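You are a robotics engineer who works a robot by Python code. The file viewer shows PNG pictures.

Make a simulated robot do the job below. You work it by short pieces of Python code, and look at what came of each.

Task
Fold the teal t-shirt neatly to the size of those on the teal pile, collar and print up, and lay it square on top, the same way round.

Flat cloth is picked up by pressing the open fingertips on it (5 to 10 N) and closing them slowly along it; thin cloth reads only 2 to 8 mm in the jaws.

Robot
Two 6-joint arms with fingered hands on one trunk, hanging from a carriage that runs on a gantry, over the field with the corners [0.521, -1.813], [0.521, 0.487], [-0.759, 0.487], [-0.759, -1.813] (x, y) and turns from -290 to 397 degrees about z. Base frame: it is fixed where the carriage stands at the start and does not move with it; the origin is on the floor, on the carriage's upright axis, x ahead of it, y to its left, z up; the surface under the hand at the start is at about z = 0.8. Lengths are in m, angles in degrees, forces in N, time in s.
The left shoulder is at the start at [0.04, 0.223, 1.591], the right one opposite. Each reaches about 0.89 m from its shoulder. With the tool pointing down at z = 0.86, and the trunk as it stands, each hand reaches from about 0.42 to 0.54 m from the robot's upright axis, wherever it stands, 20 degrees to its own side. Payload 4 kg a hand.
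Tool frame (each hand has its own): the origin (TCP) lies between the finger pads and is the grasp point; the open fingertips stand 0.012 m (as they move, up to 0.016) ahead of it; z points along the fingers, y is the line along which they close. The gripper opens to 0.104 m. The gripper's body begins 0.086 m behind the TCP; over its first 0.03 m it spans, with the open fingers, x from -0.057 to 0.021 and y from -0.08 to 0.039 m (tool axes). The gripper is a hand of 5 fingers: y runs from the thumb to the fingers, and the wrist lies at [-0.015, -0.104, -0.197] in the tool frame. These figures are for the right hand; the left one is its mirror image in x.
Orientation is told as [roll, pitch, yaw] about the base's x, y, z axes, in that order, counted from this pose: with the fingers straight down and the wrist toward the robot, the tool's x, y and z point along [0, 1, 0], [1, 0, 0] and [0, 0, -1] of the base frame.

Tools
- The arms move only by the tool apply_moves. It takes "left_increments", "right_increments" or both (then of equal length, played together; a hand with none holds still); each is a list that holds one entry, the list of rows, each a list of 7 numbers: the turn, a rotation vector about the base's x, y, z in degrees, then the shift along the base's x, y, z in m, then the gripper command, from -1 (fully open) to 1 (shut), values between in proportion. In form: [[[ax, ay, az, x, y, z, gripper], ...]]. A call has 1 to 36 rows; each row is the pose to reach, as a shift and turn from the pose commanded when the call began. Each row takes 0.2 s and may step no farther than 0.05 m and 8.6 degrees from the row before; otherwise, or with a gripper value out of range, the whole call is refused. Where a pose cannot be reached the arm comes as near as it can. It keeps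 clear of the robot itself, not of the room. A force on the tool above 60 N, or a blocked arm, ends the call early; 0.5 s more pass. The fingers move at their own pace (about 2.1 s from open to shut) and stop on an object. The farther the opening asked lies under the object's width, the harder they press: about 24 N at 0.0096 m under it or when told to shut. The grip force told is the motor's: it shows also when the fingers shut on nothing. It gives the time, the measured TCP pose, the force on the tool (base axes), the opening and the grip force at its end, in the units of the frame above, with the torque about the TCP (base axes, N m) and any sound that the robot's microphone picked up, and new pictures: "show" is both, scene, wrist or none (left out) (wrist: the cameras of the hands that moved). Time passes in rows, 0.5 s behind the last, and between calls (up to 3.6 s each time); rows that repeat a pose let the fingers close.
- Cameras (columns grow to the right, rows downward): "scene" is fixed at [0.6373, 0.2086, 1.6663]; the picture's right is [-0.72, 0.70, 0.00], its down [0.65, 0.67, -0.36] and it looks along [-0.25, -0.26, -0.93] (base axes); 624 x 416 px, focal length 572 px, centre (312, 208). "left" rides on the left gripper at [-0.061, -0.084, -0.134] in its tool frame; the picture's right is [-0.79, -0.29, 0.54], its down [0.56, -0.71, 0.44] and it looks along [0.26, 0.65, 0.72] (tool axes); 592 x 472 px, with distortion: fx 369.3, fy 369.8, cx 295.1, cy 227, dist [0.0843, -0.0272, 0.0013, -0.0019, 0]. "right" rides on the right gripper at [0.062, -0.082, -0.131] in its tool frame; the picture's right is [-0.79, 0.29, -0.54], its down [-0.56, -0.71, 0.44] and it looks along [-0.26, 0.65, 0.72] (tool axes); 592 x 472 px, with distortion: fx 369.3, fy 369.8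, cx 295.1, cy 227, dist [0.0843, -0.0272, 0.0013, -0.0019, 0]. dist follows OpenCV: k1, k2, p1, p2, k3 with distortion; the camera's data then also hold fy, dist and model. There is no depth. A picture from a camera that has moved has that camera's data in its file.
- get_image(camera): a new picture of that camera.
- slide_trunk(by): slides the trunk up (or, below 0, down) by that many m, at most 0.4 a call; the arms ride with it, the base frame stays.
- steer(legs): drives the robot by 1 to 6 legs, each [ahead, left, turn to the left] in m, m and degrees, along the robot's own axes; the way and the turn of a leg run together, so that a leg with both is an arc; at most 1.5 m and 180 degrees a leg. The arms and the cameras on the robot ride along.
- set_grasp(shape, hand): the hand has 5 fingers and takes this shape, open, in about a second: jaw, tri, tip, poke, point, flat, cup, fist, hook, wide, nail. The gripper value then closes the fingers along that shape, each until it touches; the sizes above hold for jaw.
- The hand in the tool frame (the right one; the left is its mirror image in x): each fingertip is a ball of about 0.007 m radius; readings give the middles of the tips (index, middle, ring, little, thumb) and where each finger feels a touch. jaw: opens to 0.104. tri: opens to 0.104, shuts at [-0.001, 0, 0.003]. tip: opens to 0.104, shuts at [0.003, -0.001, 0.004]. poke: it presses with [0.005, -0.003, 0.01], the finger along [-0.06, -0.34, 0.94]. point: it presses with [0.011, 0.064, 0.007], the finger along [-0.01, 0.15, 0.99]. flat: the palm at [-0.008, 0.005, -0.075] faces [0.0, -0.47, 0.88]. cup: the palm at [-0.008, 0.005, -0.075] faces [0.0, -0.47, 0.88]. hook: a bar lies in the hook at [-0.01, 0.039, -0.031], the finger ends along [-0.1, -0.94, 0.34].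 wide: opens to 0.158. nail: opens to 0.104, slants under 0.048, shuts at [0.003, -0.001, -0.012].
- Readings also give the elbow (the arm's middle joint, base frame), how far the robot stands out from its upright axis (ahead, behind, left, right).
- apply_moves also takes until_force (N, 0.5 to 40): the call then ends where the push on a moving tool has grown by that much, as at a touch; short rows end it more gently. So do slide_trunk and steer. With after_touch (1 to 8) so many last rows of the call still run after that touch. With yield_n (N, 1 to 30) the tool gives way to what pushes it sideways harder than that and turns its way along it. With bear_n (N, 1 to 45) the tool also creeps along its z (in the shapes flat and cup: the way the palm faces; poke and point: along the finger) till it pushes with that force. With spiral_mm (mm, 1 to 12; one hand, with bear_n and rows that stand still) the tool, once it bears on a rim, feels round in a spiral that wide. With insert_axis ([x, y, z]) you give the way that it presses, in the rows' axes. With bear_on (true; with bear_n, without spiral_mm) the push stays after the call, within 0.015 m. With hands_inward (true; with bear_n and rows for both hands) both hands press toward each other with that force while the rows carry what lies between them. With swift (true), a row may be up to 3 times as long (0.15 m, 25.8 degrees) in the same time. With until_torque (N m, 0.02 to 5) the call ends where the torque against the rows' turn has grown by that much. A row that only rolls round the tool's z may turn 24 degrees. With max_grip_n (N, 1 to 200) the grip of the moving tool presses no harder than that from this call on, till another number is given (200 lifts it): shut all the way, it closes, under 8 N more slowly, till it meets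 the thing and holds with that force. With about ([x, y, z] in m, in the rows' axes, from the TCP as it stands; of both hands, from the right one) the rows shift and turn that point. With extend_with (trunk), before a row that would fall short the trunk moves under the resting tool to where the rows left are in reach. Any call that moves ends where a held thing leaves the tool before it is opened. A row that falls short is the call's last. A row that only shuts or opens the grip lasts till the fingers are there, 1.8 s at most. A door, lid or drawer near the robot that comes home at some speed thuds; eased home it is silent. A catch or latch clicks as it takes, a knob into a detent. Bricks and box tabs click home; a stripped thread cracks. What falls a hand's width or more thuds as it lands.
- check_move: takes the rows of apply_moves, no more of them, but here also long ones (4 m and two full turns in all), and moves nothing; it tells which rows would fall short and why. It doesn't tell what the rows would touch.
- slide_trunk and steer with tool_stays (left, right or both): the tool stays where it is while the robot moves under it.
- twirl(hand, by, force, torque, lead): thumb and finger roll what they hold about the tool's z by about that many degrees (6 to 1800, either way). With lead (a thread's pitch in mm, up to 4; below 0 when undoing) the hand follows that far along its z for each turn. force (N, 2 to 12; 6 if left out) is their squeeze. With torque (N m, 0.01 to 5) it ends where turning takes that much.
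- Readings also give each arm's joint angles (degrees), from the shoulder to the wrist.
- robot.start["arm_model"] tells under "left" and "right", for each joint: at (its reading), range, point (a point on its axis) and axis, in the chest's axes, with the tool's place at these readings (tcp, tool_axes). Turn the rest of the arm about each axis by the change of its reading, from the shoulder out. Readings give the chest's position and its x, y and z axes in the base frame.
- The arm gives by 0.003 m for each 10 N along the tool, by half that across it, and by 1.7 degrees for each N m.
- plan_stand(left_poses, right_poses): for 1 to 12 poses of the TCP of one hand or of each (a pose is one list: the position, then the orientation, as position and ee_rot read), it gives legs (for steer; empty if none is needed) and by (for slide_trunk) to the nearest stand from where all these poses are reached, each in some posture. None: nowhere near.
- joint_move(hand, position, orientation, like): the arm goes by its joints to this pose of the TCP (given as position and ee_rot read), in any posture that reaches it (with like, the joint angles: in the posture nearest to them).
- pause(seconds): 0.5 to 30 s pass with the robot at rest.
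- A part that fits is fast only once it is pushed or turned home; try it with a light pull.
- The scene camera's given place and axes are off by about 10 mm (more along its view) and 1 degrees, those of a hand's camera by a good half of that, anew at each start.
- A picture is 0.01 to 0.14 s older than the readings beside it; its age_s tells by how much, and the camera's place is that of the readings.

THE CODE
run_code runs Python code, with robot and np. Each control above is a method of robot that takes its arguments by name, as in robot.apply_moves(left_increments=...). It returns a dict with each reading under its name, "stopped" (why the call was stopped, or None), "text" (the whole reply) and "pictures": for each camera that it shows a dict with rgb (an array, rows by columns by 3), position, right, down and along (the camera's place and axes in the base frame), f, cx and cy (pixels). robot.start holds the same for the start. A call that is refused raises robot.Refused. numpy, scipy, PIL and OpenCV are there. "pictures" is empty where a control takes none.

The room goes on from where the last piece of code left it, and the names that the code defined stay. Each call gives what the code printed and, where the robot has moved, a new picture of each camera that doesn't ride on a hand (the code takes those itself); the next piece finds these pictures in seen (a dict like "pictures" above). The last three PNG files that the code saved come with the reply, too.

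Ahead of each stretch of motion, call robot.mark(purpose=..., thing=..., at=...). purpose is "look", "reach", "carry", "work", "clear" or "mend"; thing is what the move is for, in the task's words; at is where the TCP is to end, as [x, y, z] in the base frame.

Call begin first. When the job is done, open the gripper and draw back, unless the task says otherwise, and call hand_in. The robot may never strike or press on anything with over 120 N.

Request:
begin()

```text
The code runs in /workdir/runs/start0.
time: 0.0
left_position: [0.4112, 0.318, 1.015]
left_ee_rot: [0.0, 0.0, 0.0]
left_force: [0.0, 0.0, 0.0]
left_torque: [0.0, 0.0, 0.0]
left_width: 0.1036
left_gripper_force: 0.1
left_shape: jaw
left_fingertips: [[-0.0116, 0.0576, 0.0033], [0.0098, 0.059, 0.0041], [0.0311, 0.0589, 0.0], [0.0552, 0.0548, -0.019], [0.0004, -0.0594, 0.0021]]
left_joint angles: [-12.3, 8.6, 0.0, 100.3, 7.2, -50.9, 1.9]
left_elbow: [-0.003, 0.274, 1.252]
right_position: [0.6454, -0.0604, 0.9932]
right_ee_rot: [0.0, 0.0, 0.0]
right_force: [0.0, 0.0, 0.0]
right_torque: [0.0, 0.0, 0.0]
right_width: 0.1036
right_gripper_force: 0.0
right_shape: jaw
right_fingertips: [[0.0108, 0.0582, 0.0029], [-0.0104, 0.0582, 0.0042], [-0.0307, 0.0586, 0.0003], [-0.0549, 0.0548, -0.0182], [0.0002, -0.0585, 0.0014]]
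right_joint angles: [41.2, -7.8, 0.0, 24.2, 163.9, 29.4, -165.3]
right_elbow: [0.287, -0.176, 1.354]
trunk travel left (down, up): [-0.764, 0.036]
robot x, y, heading: [-0.0023, -0.0011, -0.1]
stands out: [0.72, 0.09, 0.38, 0.29]
chest position: [-0.0, 0.0, 1.5908]
chest axes: [[1.0, 0.0, 0.0], [0.0, 1.0, 0.0], [0.0, 0.0, 1.0]]
at 0 s; pictures: scene
```

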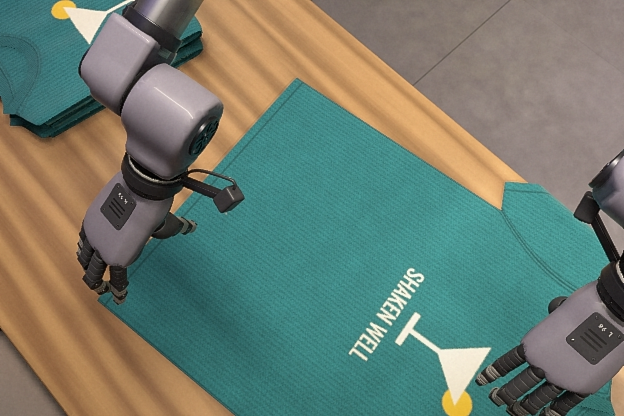

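```python
from PIL import Image
import json
print(robot.start.keys())
print({k:v for k,v in robot.start.items() if k not in ('pictures','text')})
P={}
for c in ['scene','left','right']:
    r=robot.get_image(camera=c)
    p=r['pictures'][c]
    P[c]=p
    print(c,{k:v for k,v in p.items() if k!='rgb'})
    Image.fromarray(p['rgb']).resize((p['rgb'].shape[1]*2,p['rgb'].shape[0]*2),Image.LANCZOS).save(c+'0.png')
```

```text
dict_keys(['stopped', 'text', 'time', 'left_position', 'left_ee_rot', 'left_force', 'left_torque', 'left_width', 'left_gripper_force', 'left_shape', 'left_fingertips', 'left_joint angles', 'left_elbow', 'right_position', 'right_ee_rot', 'right_force', 'right_torque', 'right_width', 'right_gripper_force', 'right_shape', 'right_fingertips', 'right_joint angles', 'right_elbow', 'trunk travel left (down, up)', 'robot x, y, heading', 'stands out', 'chest position', 'chest axes', 'pictures', 'arm_model'])
{'stopped': None, 'time': 0.0, 'left_position': [0.4112, 0.318, 1.015], 'left_ee_rot': [0.0, 0.0, 0.0], 'left_force': [0.0, 0.0, 0.0], 'left_torque': [0.0, 0.0, 0.0], 'left_width': 0.1036, 'left_gripper_force': 0.1, 'left_shape': 'jaw', 'left_fingertips': [[-0.0116, 0.0576, 0.0033], [0.0098, 0.059, 0.0041], [0.0311, 0.0589, 0.0], [0.0552, 0.0548, -0.019], [0.0004, -0.0594, 0.0021]], 'left_joint angles': [-12.3, 8.6, 0.0, 100.3, 7.2, -50.9, 1.9], 'left_elbow': [-0.003, 0.274, 1.252], 'right_position': [0.6454, -0.0604, 0.9932], 'right_ee_rot': [0.0, 0.0, 0.0], 'right_force': [0.0, 0.0, 0.0], 'right_torque': [0.0, 0.0, 0.0], 'right_width': 0.1036, 'right_gripper_force': 0.0, 'right_shape': 'jaw', 'right_fingertips': [[0.0108, 0.0582, 0.0029], [-0.0104, 0.0582, 0.0042], [-0.0307, 0.0586, 0.0003], [-0.0549, 0.0548, -0.0182], [0.0002, -0.0585, 0.0014]], 'right_joint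 angles': [41.2, -7.8, 0.0, 24.2, 163.9, 29.4, -165.3], 'right_elbow': [0.287, -0.176, 1.354], 'trunk travel left (down, up)': [-0.764, 0.036], 'robot x, y, heading': [-0.0023, -0.0011, -0.1], 'stands out': [0.72, 0.09, 0.38, 0.29], 'chest position': [-0.0, 0.0, 1.5908], 'chest axes': [[1.0, 0.0, 0.0], [0.0, 1.0, 0.0], [0.0, 0.0, 1.0]], 'arm_model': {'left': {'at': [-12.26, 8.55, 0.0, 100.32, 7.15, -50.92, 1.94], 'range': [[-66.0, 170.0], [-23.0, 147.0], [0.0, 0.0], [2.0, 144.0], [-164.0, 164.0], [-115.0, 115.0], [-172.0, 172.0]], 'point': [[0.04, 0.1523, 0.0], [0.04, 0.223, 0.0], [0.0183, 0.2383, -0.0997], [-0.0027, 0.2742, -0.3389], [0.0951, 0.276, -0.3724], [0.3066, 0.3329, -0.3786], [0.3398, 0.3329, -0.4225]], 'axis': [[0.0, -1.0, 0.0], [0.9772, 0.0, -0.2124], [0.0, 0.0, 0.0], [-0.0316, -0.9889, -0.1453], [-0.999, 0.0266, 0.0359], [-0.0274, -0.9994, -0.0211], [-0.6024, -0.0003, 0.7982]], 'slides': [False, False, False, False, False, False, False], 'tcp': [0.4112, 0.318, -0.5758], 'tool_axes': [[0.0004, 1.0, 0.0007], [1.0, -0.0004, 0.0007], [0.0007, 0.0007, -1.0]]}, 'right': {'at': [41.18, -7.85, 0.0, 24.2, 163.86, 29.38, -165.28], 'range': [[-66.0, 170.0], [-23.0, 147.0], [0.0, 0.0], [2.0, 144.0], [-164.0, 164.0], [-115.0, 115.0], [-172.0, 172.0]], 'point': [[0.04, -0.1524, 0.0], [0.04, -0.223, 0.0], [0.1073, -0.2089, -0.077], [0.2872, -0.176, -0.2366], [0.3639, -0.162, -0.3046], [0.5409, -0.0753, -0.4003], [0.574, -0.0754, -0.4443]], 'axis': [[0.0, -1.0, 0.0], [-0.7527, 0.0, -0.6584], [0.0, 0.0, 0.0], [0.0899, -0.9906, -0.1028], [0.9035, 0.1245, -0.4102], [-0.2028, 0.9672, -0.1532], [0.602, -0.0002, -0.7985]], 'slides': [False, False, False, False, False, False, False], 'tcp': [0.6454, -0.0604, -0.5976], 'tool_axes': [[0.0001, 1.0, -0.0002], [1.0, -0.0001, 0.0002],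 [0.0002, -0.0002, -1.0]]}}}
scene {'position': array([0.6373, 0.2086, 1.6663]), 'right': array([-0.7159,  0.6982,  0.    ]), 'down': array([ 0.6521,  0.6686, -0.3574]), 'along': array([-0.2495, -0.2558, -0.934 ]), 'f': 571.5, 'cx': 312.0, 'cy': 208.0, 'age_s': 0.115}
left {'position': array([0.3269, 0.2569, 1.1478]), 'right': array([-0.289 , -0.7891, -0.542 ]), 'down': array([-0.7047,  0.5586, -0.4375]), 'along': array([ 0.648 ,  0.2554, -0.7175]), 'f': 369.3, 'cx': 295.1, 'cy': 227.0, 'fy': 369.8, 'dist': array([ 0.0843, -0.0272,  0.0013, -0.0019,  0.    ]), 'model': 'radial', 'age_s': 0.108}
right {'position': array([0.5635, 0.0017, 1.1238]), 'right': array([ 0.2874, -0.7879,  0.5446]), 'down': array([-0.7066, -0.5583, -0.4347]), 'along': array([ 0.6466, -0.2599, -0.7172]), 'f': 369.3, 'cx': 295.1, 'cy': 227.0, 'fy': 369.8, 'dist': array([ 0.0843, -0.0272,  0.0013, -0.0019,  0.    ]), 'model': 'radial', 'age_s': 0.105}
at 0 s; pictures: scene0.png, left0.png, right0.png
```

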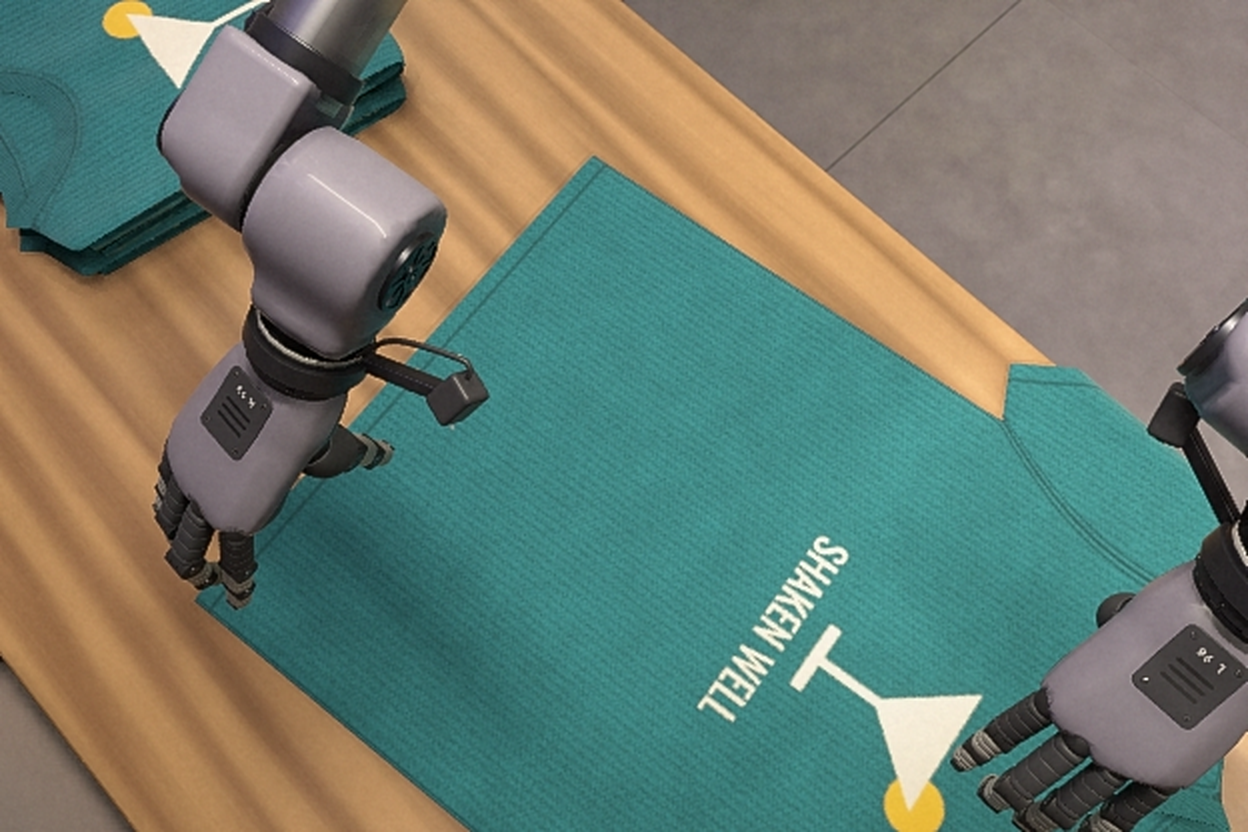

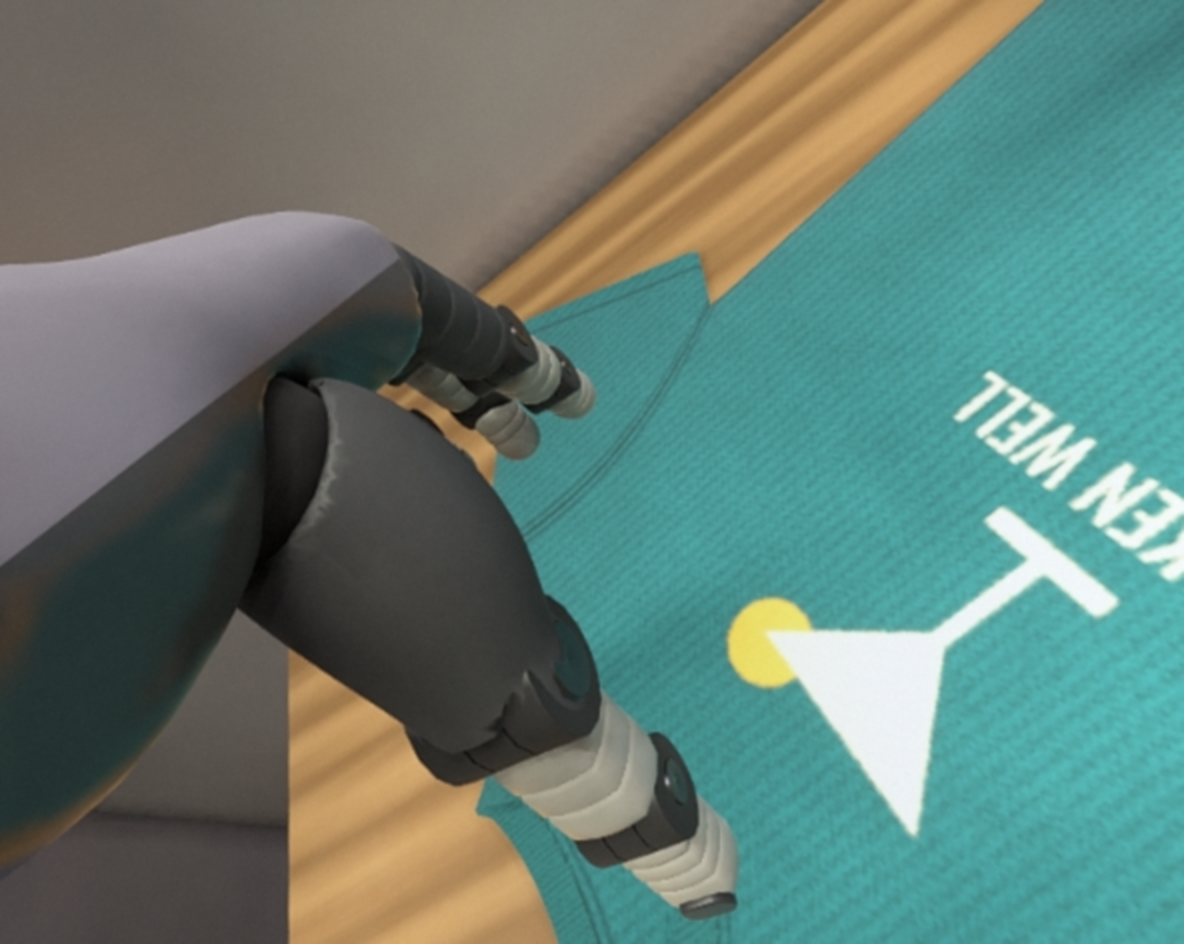

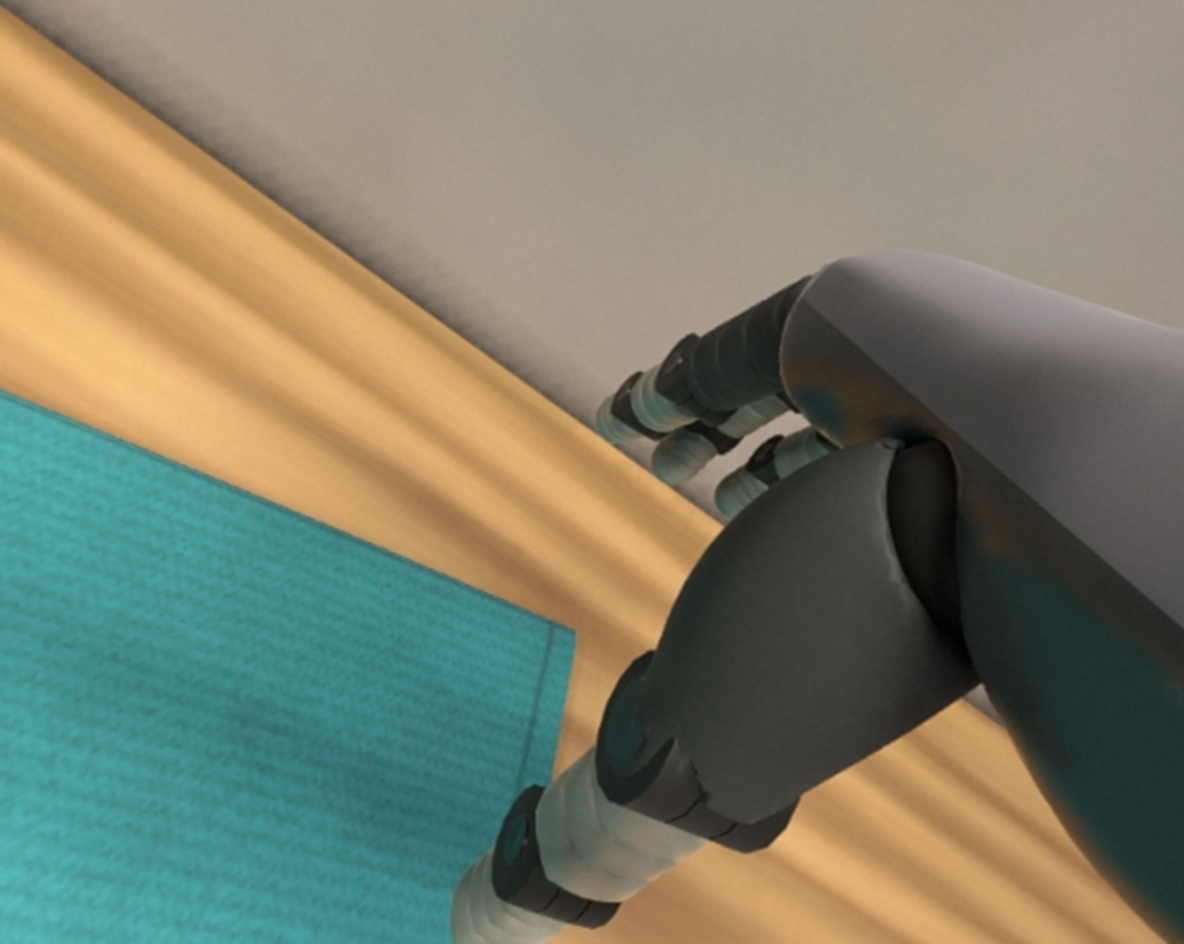

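```python
import cv2
from PIL import ImageDraw
def proj(p,X):
    X=np.asarray(X,float); d=X-p['position']
    x=d@p['right']; y=d@p['down']; z=d@p['along']
    z=np.where(z>1e-3,z,np.nan)
    x=x/z;y=y/z
    if 'dist' in p:
        k1,k2,p1,p2,k3=p['dist']; r2=x*x+y*y
        rad=1+k1*r2+k2*r2**2+k3*r2**3
        xd=x*rad+2*p1*x*y+p2*(r2+2*x*x); yd=y*rad+p1*(r2+2*y*y)+2*p2*x*y
        bad=r2>1.6
        xd=np.where(bad,np.nan,xd)
        x,y=xd,yd
    return np.stack([p['f']*x+p['cx'],p.get('fy',p['f'])*y+p['cy']],-1)
def ray(p,u,v):
    if 'dist' in p:
        K=np.array([[p['f'],0,p['cx']],[0,p['fy'],p['cy']],[0,0,1]])
        x,y=cv2.undistortPoints(np.array([[[u,v]]],float),K,np.array(p['dist']))[0,0]
    else:
        x=(u-p['cx'])/p['f']; y=(v-p['cy'])/p['f']
    d=p['right']*x+p['down']*y+p['along']
    return d/np.linalg.norm(d)
def bp(p,u,v,z=0.8):
    d=ray(p,u,v); t=(z-p['position'][2])/d[2]
    return p['position']+t*d
def ortho(p,z=0.8,xr=(0.0,1.0),yr=(-0.8,0.7),s=800,grid=True):
    # image: up = +x, left=+y
    xs=np.arange(xr[1],xr[0],-1/s); ys=np.arange(yr[1],yr[0],-1/s)
    Xg,Yg=np.meshgrid(xs,ys,indexing='ij')
    uv=proj(p,np.stack([Xg,Yg,np.full_like(Xg,z)],-1))
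    uv=np.nan_to_num(uv,nan=-100).astype(np.float32)
    im=cv2.remap(p['rgb'],uv[...,0],uv[...,1],cv2.INTER_CUBIC)
    I=Image.fromarray(im)
    if grid:
        D=ImageDraw.Draw(I,'RGBA')
        for x in np.arange(np.ceil(xr[0]*10)/10,xr[1]+1e-6,0.1):
            r=(xr[1]-x)*s; D.line([(0,r),(I.size[0],r)],fill=(255,255,255,70)); D.text((2,r+1),'%.1f'%x,fill=(255,255,0,255))
        for y in np.arange(np.ceil(yr[0]*10)/10,yr[1]+1e-6,0.1):
            c=(yr[1]-y)*s; D.line([(c,0),(c,I.size[1])],fill=(255,255,255,70)); D.text((c+2,12),'%.1f'%y,fill=(255,255,0,255))
    return I
for c in P: ortho(P[c]).save('o_'+c+'.png')
```

```text
at 0 s; pictures: o_scene.png, o_left.png, o_right.png
```

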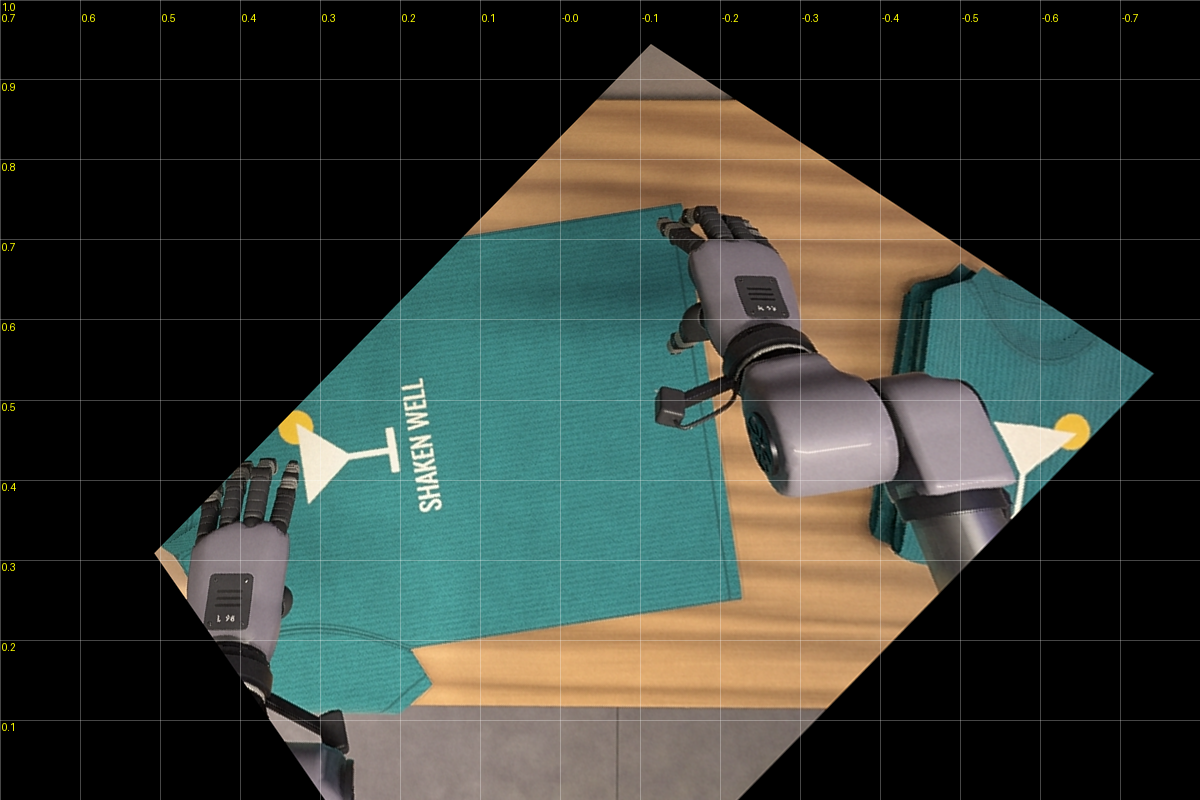

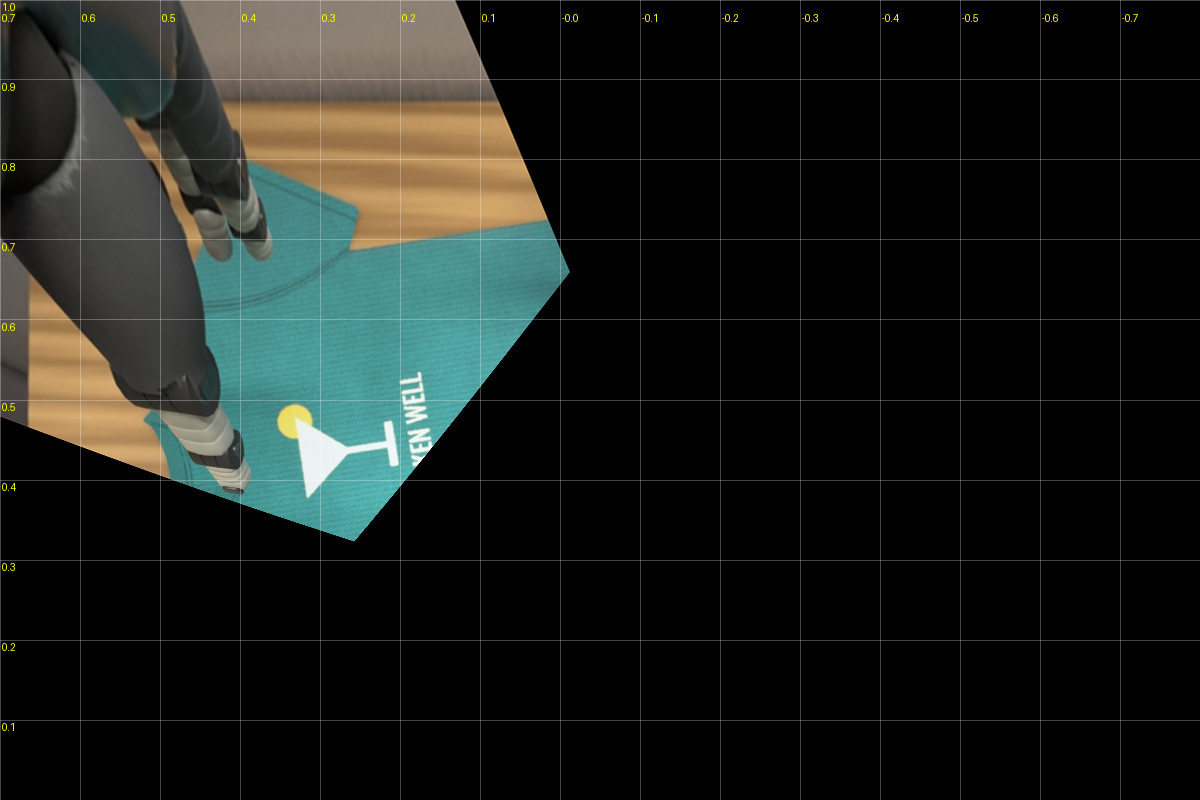

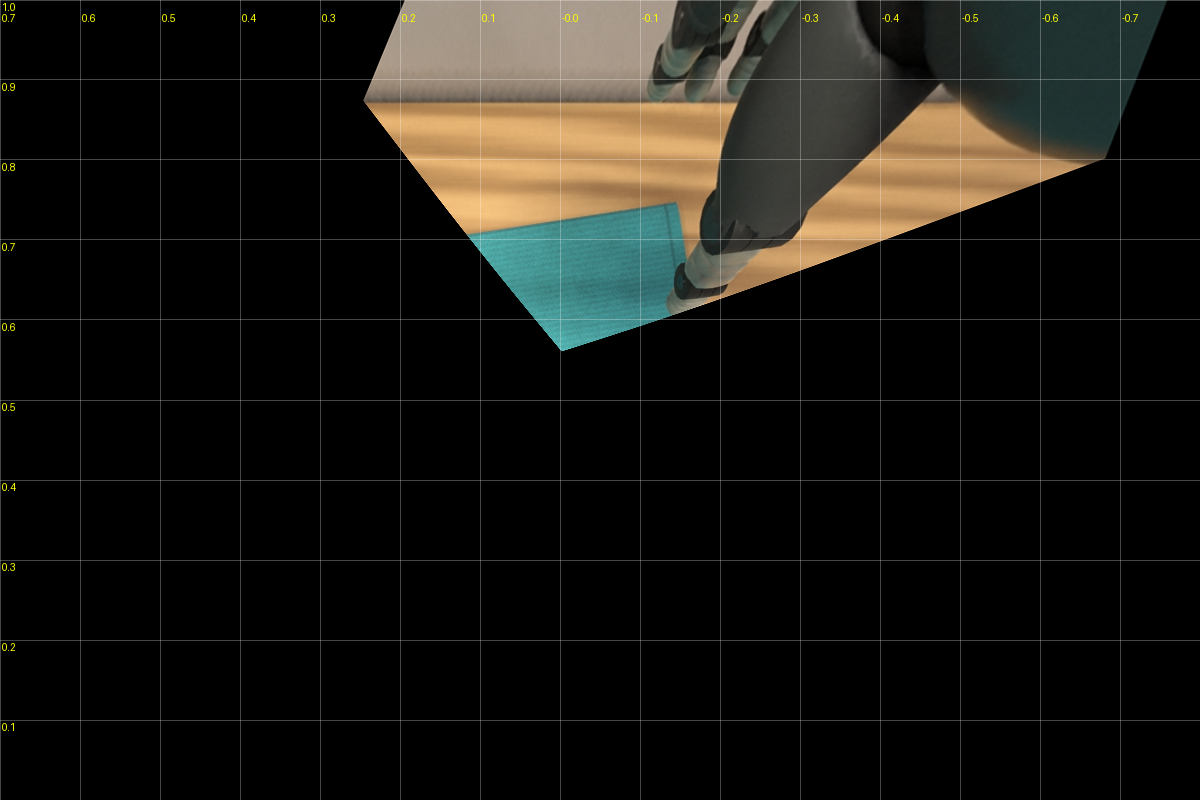

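```python
from scipy.spatial.transform import Rotation as Rot
from scipy.optimize import least_squares
def avg_img(c,n=6):
    ps=[robot.get_image(camera=c)['pictures'][c] for _ in range(n)]
    p=dict(ps[-1]); p['rgb']=np.mean([q['rgb'].astype(float) for q in ps],0).round().astype(np.uint8); return p
S0=avg_img('scene'); L0=avg_img('left',3); R0=avg_img('right',3)
Image.fromarray(S0['rgb'][:160,:230]).resize((1380,960),Image.BICUBIC).save('a.png')
AM=robot.start['arm_model']
Rref=np.array([[0,1,0],[1,0,0],[0,0,-1.]]).T
def fk(h,q,full=False):
    m=AM[h]; R=np.eye(3); t=np.zeros(3); pts=[]
    for i in range(7):
        pts.append(R@np.array(m['point'][i])+t)
        ax=np.array(m['axis'][i],float)
        if np.linalg.norm(ax)<.5: continue
        ax/=np.linalg.norm(ax)
        Ri=Rot.from_rotvec(ax*np.radians(q[i]-m['at'][i])).as_matrix(); p=np.array(m['point'][i])
        t=t+R@(p-Ri@p); R=R@Ri
    pos=R@np.array(m['tcp'])+t; Rt=R@np.array(m['tool_axes']).T
    return (pos,Rt,np.array(pts)) if full else (pos,Rt)
IDX=[0,1,3,4,5,6]
def ik(h,pos,Rt,q0):
    m=AM[h]; lo=np.array([m['range'][i][0] for i in IDX]); hi=np.array([m['range'][i][1] for i in IDX])
    def ex(x):
        q=np.zeros(7); q[IDX]=x; return q
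    def f(x):
        p,R=fk(h,ex(x)); return np.r_[(p-pos)*10,Rot.from_matrix(R@Rt.T).as_rotvec()]
    s=least_squares(f,np.clip(np.array(q0,float)[IDX],lo+.01,hi-.01),bounds=(lo,hi),x_scale=50)
    return ex(s.x),np.linalg.norm(s.fun)
def Rrpy(r,p,y): return Rot.from_euler('xyz',[r,p,y],degrees=True).as_matrix()@Rref
np.set_printoptions(precision=3,suppress=True,linewidth=170)
for h,sg in (('left',1),('right',-1)):
    for x in (0.35,0.45,0.55):
        q=AM['left']['at'] if h=='left' else [-12,8,0,100,-7,-51,-2]
        for z in (0.81,0.95,1.1,1.25,1.35):
            q,e=ik(h,np.array([x,sg*0.315,z-1.5908]),Rrpy(0,0,0),q)
            print(h,x,z,q.round(0),round(e,3))
```

```text
left 0.35 0.81 [ -3.   5.   0.  51.  19. -11. -16.] 0.0
left 0.35 0.95 [-19.   7.   0.  94.   7. -37.   1.] 0.0
left 0.35 1.1 [-24.  13.   0. 124.   7. -62.   8.] 0.0
left 0.35 1.25 [-12.  21.   0. 144.  12. -97.  16.] 0.093
left 0.35 1.35 [  10.   45.    0.  144.   55. -115.   41.] 0.357
left 0.45 0.81 [ 25.   7.   0.  16.  64.  -7. -62.] 0.012
left 0.45 0.95 [ -3.   6.   0.  80.   7. -40.  -2.] 0.0
left 0.45 1.1 [ -6.  10.   0. 110.   8. -67.   4.] 0.0
left 0.45 1.25 [  3.  15.   0. 129.  13. -94.  10.] 0.0
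left 0.45 1.35 [  16.   19.    0.  136.   20. -113.   15.] 0.0
left 0.55 0.81 [ 30.   7.   0.  16.  84.  -2. -84.] 0.508
left 0.55 0.95 [ 48.   9.   0.   2.  37. -31. -37.] 0.318
left 0.55 1.1 [ 63.  11.   0.   2.  26. -68. -26.] 0.718
left 0.55 1.25 [ 77.  11.   0.   2.  18. -91. -18.] 0.928
left 0.55 1.35 [  86.   10.    0.    2.   14. -103.  -14.] 0.991
right 0.35 0.81 [ -3.   5.   0.  51.  19. -11. -16.] 0.0
right 0.35 0.95 [-19.   7.   0.  94.   7. -37.   1.] 0.0
right 0.35 1.1 [-24.  13.   0. 124.   7. -62.   8.] 0.0
right 0.35 1.25 [-12.  21.   0. 144.  12. -97.  16.] 0.093
right 0.35 1.35 [  10.   45.    0.  144.   55. -115.   41.] 0.358
right 0.45 0.81 [ 25.   7.   0.  16.  64.  -7. -62.] 0.012
right 0.45 0.95 [ -3.   6.   0.  80.   7. -40.  -2.] 0.0
right 0.45 1.1 [ -6.  10.   0. 110.   8. -67.   4.] 0.0
right 0.45 1.25 [  3.  15.   0. 129.  13. -94.  10.] 0.0
right 0.45 1.35 [  16.   19.    0.  136.   20. -113.   15.] 0.0
right 0.55 0.81 [ 30.   7.   0.  15.  84.  -2. -84.] 0.508
right 0.55 0.95 [ 48.   9.   0.   2.  37. -31. -37.] 0.318
right 0.55 1.1 [ 63.  11.   0.   2.  26. -68. -26.] 0.718
right 0.55 1.25 [ 77.  11.   0.   2.  18. -91. -18.] 0.928
right 0.55 1.35 [  86.   10.    0.    2.   14. -103.  -14.] 0.991
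at 0 s; pictures: a.png
```

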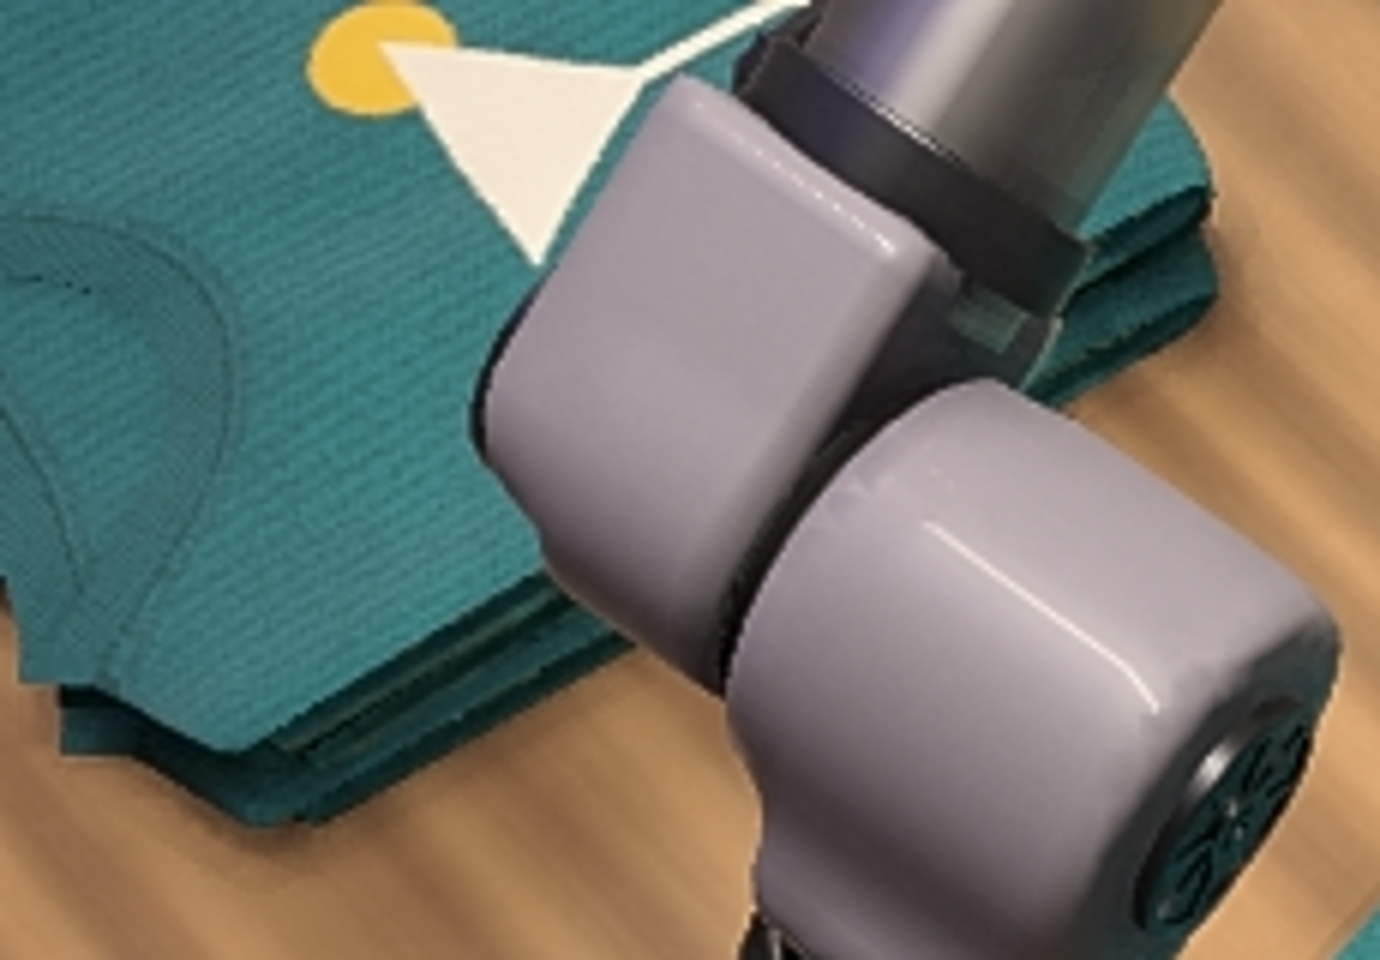

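```python
Image.fromarray(S0['rgb'][256:416,330:530]).resize((1200,960),Image.BICUBIC).save('a.png')
def z6(u,v,o=(0,0)): return ((u+.5)/6-.5+o[0],(v+.5)/6-.5+o[1])
pile={'gl':z6(377,42),'gr':z6(538,266),'st':z6(640,73),'sh':z6(235,752),'neck':z6(20,682),'edge1':z6(540,575),'edge2':z6(1095,235),'bot':z6(1205,180),'bot2':z6(1170,95),'lowsh':z6(260,828),'low2':z6(1215,300),'lowneck':z6(62,753)}
for z in (0.8,0.83,0.85,0.87):
    Q={k:bp(S0,*v,z) for k,v in pile.items()}
    print(z,'glass w',np.linalg.norm(Q['gl']-Q['gr']).round(4),'glass h',np.linalg.norm((Q['gl']+Q['gr'])/2-Q['st']).round(4)); print({k:v[:2].round(3).tolist() for k,v in Q.items()})
ortho(S0,z=0.85,xr=(0.2,0.75),yr=(-0.8,-0.3),s=1800).save('b.png')
ortho(L0,z=0.8,xr=(0.3,0.9),yr=(0.0,0.7),s=1600).save('c.png')
```

```text
0.8 glass w 0.1046 glass h 0.0608
{'gl': [0.459, -0.645], 'gr': [0.473, -0.542], 'st': [0.407, -0.578], 'sh': [0.635, -0.466], 'neck': [0.667, -0.528], 'edge1': [0.538, -0.453], 'edge2': [0.345, -0.432], 'bot': [0.307, -0.424], 'bot2': [0.294, -0.456], 'lowsh': [0.644, -0.441], 'low2': [0.334, -0.388], 'lowneck': [0.671, -0.5]}
0.83 glass w 0.101 glass h 0.0586
{'gl': [0.465, -0.616], 'gr': [0.479, -0.516], 'st': [0.415, -0.551], 'sh': [0.635, -0.443], 'neck': [0.666, -0.503], 'edge1': [0.541, -0.43], 'edge2': [0.355, -0.41], 'bot': [0.319, -0.402], 'bot2': [0.306, -0.433], 'lowsh': [0.644, -0.418], 'low2': [0.344, -0.368], 'lowneck': [0.67, -0.476]}
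0.85 glass w 0.0986 glass h 0.0572
{'gl': [0.469, -0.596], 'gr': [0.482, -0.498], 'st': [0.42, -0.533], 'sh': [0.635, -0.427], 'neck': [0.665, -0.486], 'edge1': [0.543, -0.415], 'edge2': [0.361, -0.395], 'bot': [0.326, -0.388], 'bot2': [0.314, -0.418], 'lowsh': [0.644, -0.403], 'low2': [0.351, -0.354], 'lowneck': [0.669, -0.459]}
0.87 glass w 0.0962 glass h 0.0558
{'gl': [0.473, -0.576], 'gr': [0.486, -0.481], 'st': [0.426, -0.515], 'sh': [0.635, -0.411], 'neck': [0.664, -0.469], 'edge1': [0.546, -0.399], 'edge2': [0.368, -0.38], 'bot': [0.334, -0.373], 'bot2': [0.322, -0.403], 'lowsh': [0.644, -0.388], 'low2': [0.358, -0.34], 'lowneck': [0.668, -0.443]}
at 0 s; pictures: a.png, b.png, c.png
```

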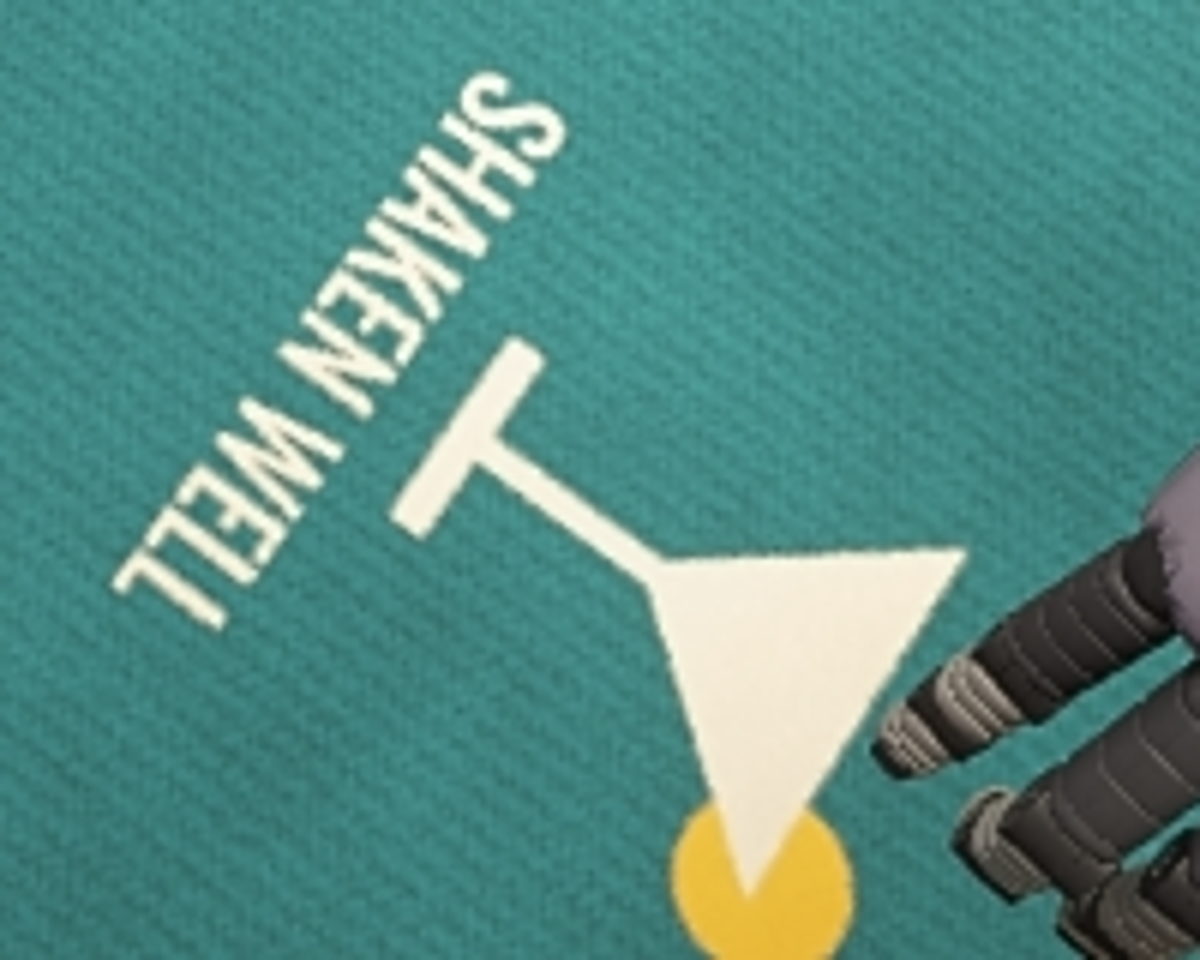

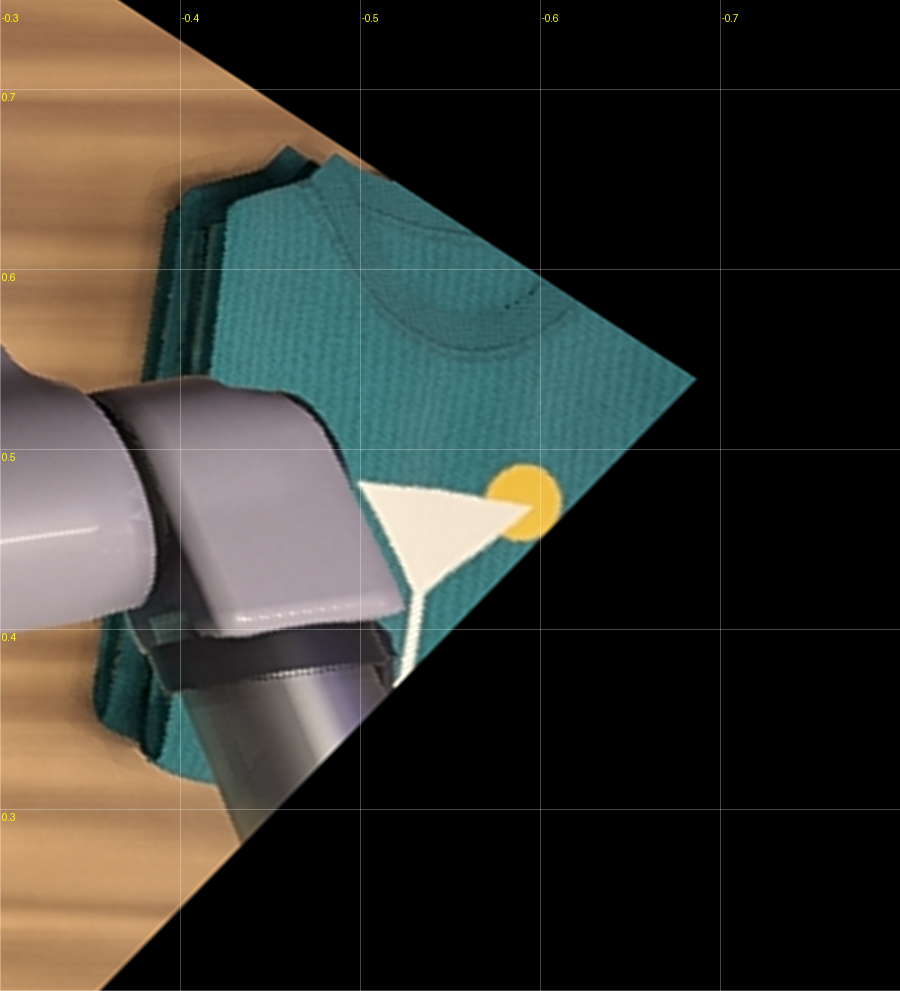

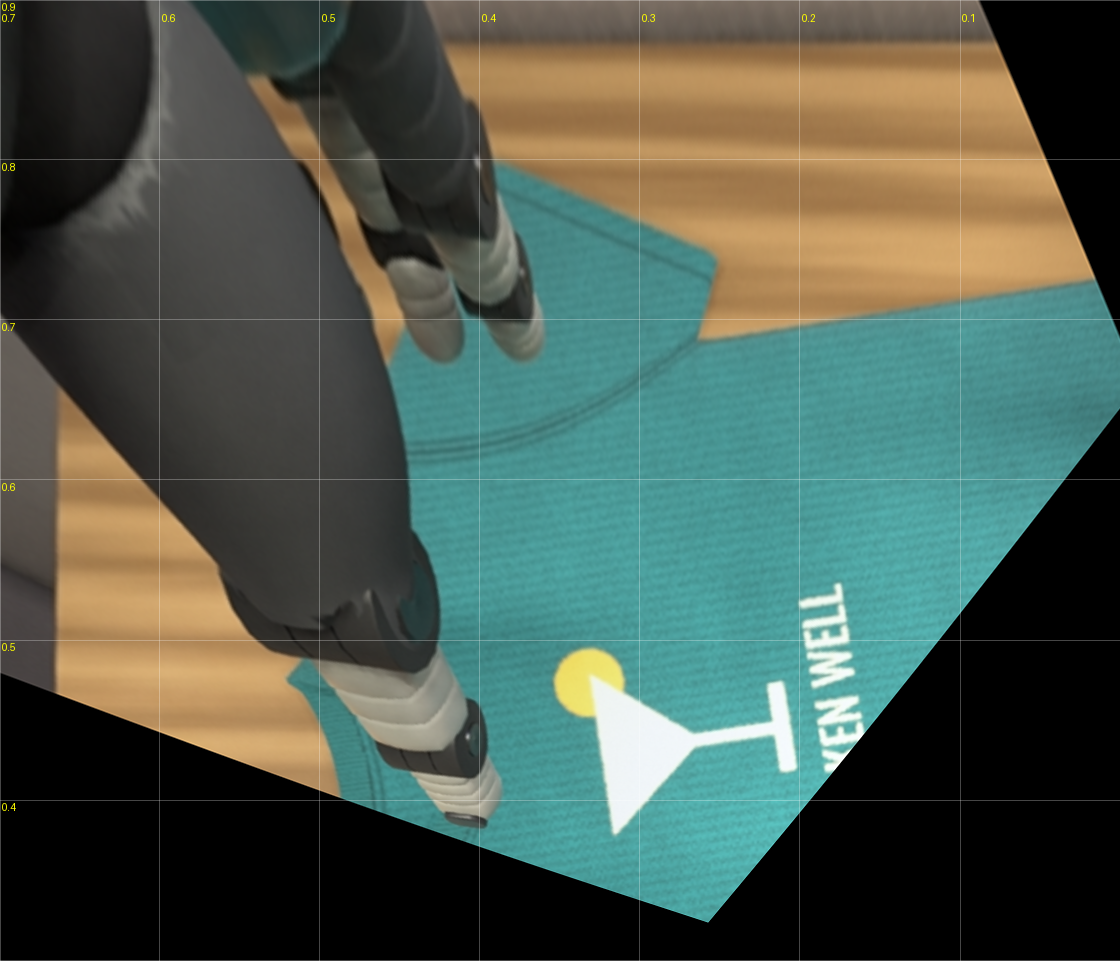

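```python
F={'gl':z6(750,900,(330,256)),'gr':z6(968,548,(330,256)),'st':z6(655,575,(330,256))}
Q={k:bp(S0,*v,0.802) for k,v in F.items()}
print('flat glass w',np.linalg.norm(Q['gl']-Q['gr']),'h',np.linalg.norm((Q['gl']+Q['gr'])/2-Q['st']),Q)
h1=bp(S0,298,77.5,.802); h2=bp(S0,97.5,299.5,.802); ap=bp(S0,501,209,.802)
print(h1,h2,ap,np.linalg.norm(h1-h2))
Hc=(h1+h2)/2; b=(h2-h1)/np.linalg.norm(h2-h1); a=np.array([-b[1],b[0],0])
print(Hc,a,b,np.degrees(np.arctan2(b[1],b[0])))
def sc(X): d=np.array([X[0],X[1],0])-Hc*[1,1,0]; return np.array([d@a,d@b]).round(3)
for k,v in Q.items(): print(k,sc(v))
print('armpit',sc(ap))
for nm,X in dict(neck=(0.476,0.52),neckb=(0.489,0.508),shoulder=(0.67,0.458),sh2=(0.695,0.447),slv=(0.80,0.39),slv_lo=(0.738,0.251),armpit=(0.686,0.263)).items(): print(nm,sc(X))
print('near shoulder (scene)',sc(bp(S0,611,380,.802)),sc(bp(S0,612,399,.802)),sc(bp(S0,622,415,.802)))
Image.fromarray(S0['rgb'][300:416,520:624]).resize((832,928),Image.BICUBIC).save('a.png')
```

```text
flat glass w 0.10243775286678909 h 0.0585261080194344 {'gl': array([0.472, 0.331, 0.802]), 'gr': array([0.371, 0.315, 0.802]), 'st': array([0.431, 0.265, 0.802])}
[ 0.251 -0.223  0.802] [ 0.745 -0.15   0.802] [0.189 0.187 0.802] 0.4993761276358456
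[ 0.498 -0.186  0.802] [-0.147  0.989  0.   ] [ 0.989  0.147 -0.   ] 8.442560943743723
gl [0.515 0.05 ]
gr [ 0.514 -0.053]
st [ 0.456 -0.   ]
armpit [ 0.414 -0.251]
neck [0.702 0.082]
neckb [0.688 0.093]
shoulder [0.612 0.265]
sh2 [0.597 0.288]
slv [0.526 0.383]
slv_lo [0.397 0.302]
armpit [0.417 0.252]
near shoulder (scene) [ 0.677 -0.118] [ 0.69  -0.095] [ 0.712 -0.084]
at 0 s; pictures: a.png
```

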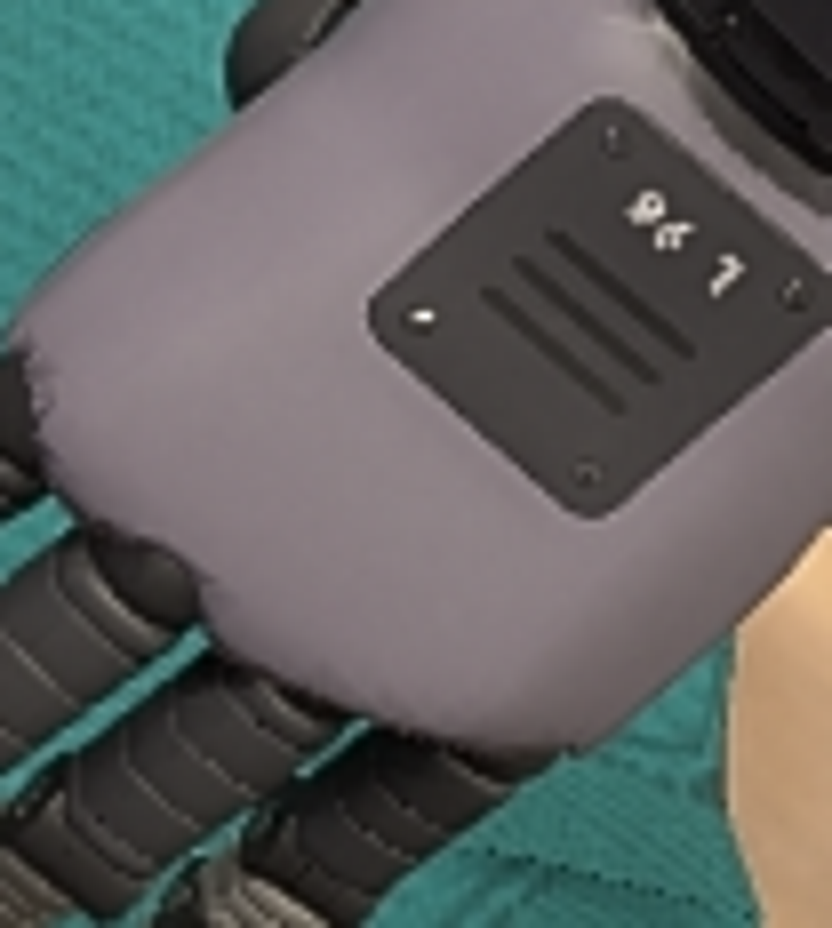

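```python
q_nom=np.array([0,10,0,100,8,-60,2.])
def feas(x,zrel,pitch,y=0.304):
    q,e=ik('left',np.array([x,y,zrel]),Rrpy(0,pitch,0),q_nom)
    ok=e<2e-3 and 12<q[3]<142 and abs(q[5])<113
    return ok,q
for pitch in (0,-15,-30,10):
    print('pitch',pitch)
    for zrel in (-0.8,-0.75,-0.7,-0.6,-0.5,-0.4,-0.3,-0.25,-0.2):
        xs=[x for x in np.arange(0.2,0.9,0.02) if feas(x,zrel,pitch)[0]]
        print('  zrel',zrel,(round(min(xs),2),round(max(xs),2)) if xs else None, feas(xs[len(xs)//2],zrel,pitch)[1].round(0) if xs else '')
```

```text
pitch 0
  zrel -0.8 (np.float64(0.2), np.float64(0.4)) [ -8.   4.   0.  51.  24.  -7. -21.]
  zrel -0.75 (np.float64(0.2), np.float64(0.48)) [-10.   4.   0.  64.   9. -17.  -6.]
  zrel -0.7 (np.float64(0.2), np.float64(0.56)) [-10.   4.   0.  75.   6. -28.  -2.]
  zrel -0.6 (np.float64(0.2), np.float64(0.64)) [-10.   5.   0.  94.   5. -47.   1.]
  zrel -0.5 (np.float64(0.2), np.float64(0.72)) [ -4.   7.   0. 107.   6. -66.   2.]
  zrel -0.4 (np.float64(0.34), np.float64(0.76)) [ 17.   6.   0. 101.   6. -80.   1.]
  zrel -0.3 (np.float64(0.42), np.float64(0.78)) [ 30.   6.   0. 100.   6. -93.   1.]
  zrel -0.25 (np.float64(0.48), np.float64(0.78)) [ 41.   5.   0.  92.   5. -95.   0.]
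  zrel -0.2 (np.float64(0.56), np.float64(0.78)) [ 52.   5.   0.  81.   4. -95.  -1.]
pitch -15
  zrel -0.8 (np.float64(0.2), np.float64(0.32)) [-9.  3.  0. 31. -3. 30.  5.]
  zrel -0.75 (np.float64(0.22), np.float64(0.48)) [-11.   7.   0.  65.  60.  -4. -54.]
  zrel -0.7 (np.float64(0.2), np.float64(0.56)) [-14.   4.   0.  72.  15.  -7. -11.]
  zrel -0.6 (np.float64(0.22), np.float64(0.68)) [-10.   5.   0.  88.   5. -26.  -0.]
  zrel -0.5 (np.float64(0.2), np.float64(0.74)) [ -9.   7.   0. 105.   5. -44.   3.]
  zrel -0.4 (np.float64(0.22), np.float64(0.8)) [  4.   7.   0. 111.   5. -62.   3.]
  zrel -0.3 (np.float64(0.44), np.float64(0.82)) [ 26.   6.   0.  99.   6. -74.   1.]
  zrel -0.25 (np.float64(0.46), np.float64(0.82)) [ 31.   6.   0. 102.   6. -81.   1.]
  zrel -0.2 (np.float64(0.48), np.float64(0.84)) [ 39.   6.   0.  99.   6. -86.   1.]
pitch -30
  zrel -0.8 None 
  zrel -0.75 (np.float64(0.2), np.float64(0.38)) [-11.   3.   0.  36.  -1.  42.   4.]
  zrel -0.7 (np.float64(0.2), np.float64(0.52)) [-15.   4.   0.  58.  -1.  24.   5.]
  zrel -0.6 (np.float64(0.2), np.float64(0.66)) [-16.   5.   0.  86.  13.  -3.  -8.]
  zrel -0.5 (np.float64(0.2), np.float64(0.76)) [ -1.   5.   0.  90.   5. -22.  -0.]
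  zrel -0.4 (np.float64(0.26), np.float64(0.82)) [ -4.   7.   0. 111.   4. -39.   4.]
  zrel -0.3 (np.float64(0.42), np.float64(0.84)) [ 17.   6.   0. 104.   5. -54.   2.]
  zrel -0.25 (np.float64(0.48), np.float64(0.86)) [ 27.   6.   0.  99.   5. -59.   1.]
  zrel -0.2 (np.float64(0.5), np.float64(0.86)) [ 32.   6.   0. 102.   6. -67.   1.]
pitch 10
  zrel -0.8 (np.float64(0.2), np.float64(0.38)) [ -5.   3.   0.  50.   9. -18.  -7.]
  zrel -0.75 (np.float64(0.2), np.float64(0.46)) [ -7.   4.   0.  64.   6. -31.  -3.]
  zrel -0.7 (np.float64(0.2), np.float64(0.54)) [ -5.   4.   0.  74.   5. -41.  -2.]
  zrel -0.6 (np.float64(0.2), np.float64(0.62)) [ -4.   5.   0.  92.   5. -60.   0.]
  zrel -0.5 (np.float64(0.2), np.float64(0.68)) [ -1.   7.   0. 107.   6. -79.   2.]
  zrel -0.4 (np.float64(0.32), np.float64(0.72)) [ 17.   6.   0. 104.   6. -93.   1.]
  zrel -0.3 (np.float64(0.5), np.float64(0.74)) [ 40.   5.   0.  86.   5. -99.  -0.]
  zrel -0.25 (np.float64(0.58), np.float64(0.74)) [ 51.   4.   0.  75.   4. -99.  -1.]
  zrel -0.2 (np.float64(0.62), np.float64(0.76)) [ 63.   4.   0.  61.   3. -96.  -2.]
at 0 s; pictures: none, as the robot has not moved
```

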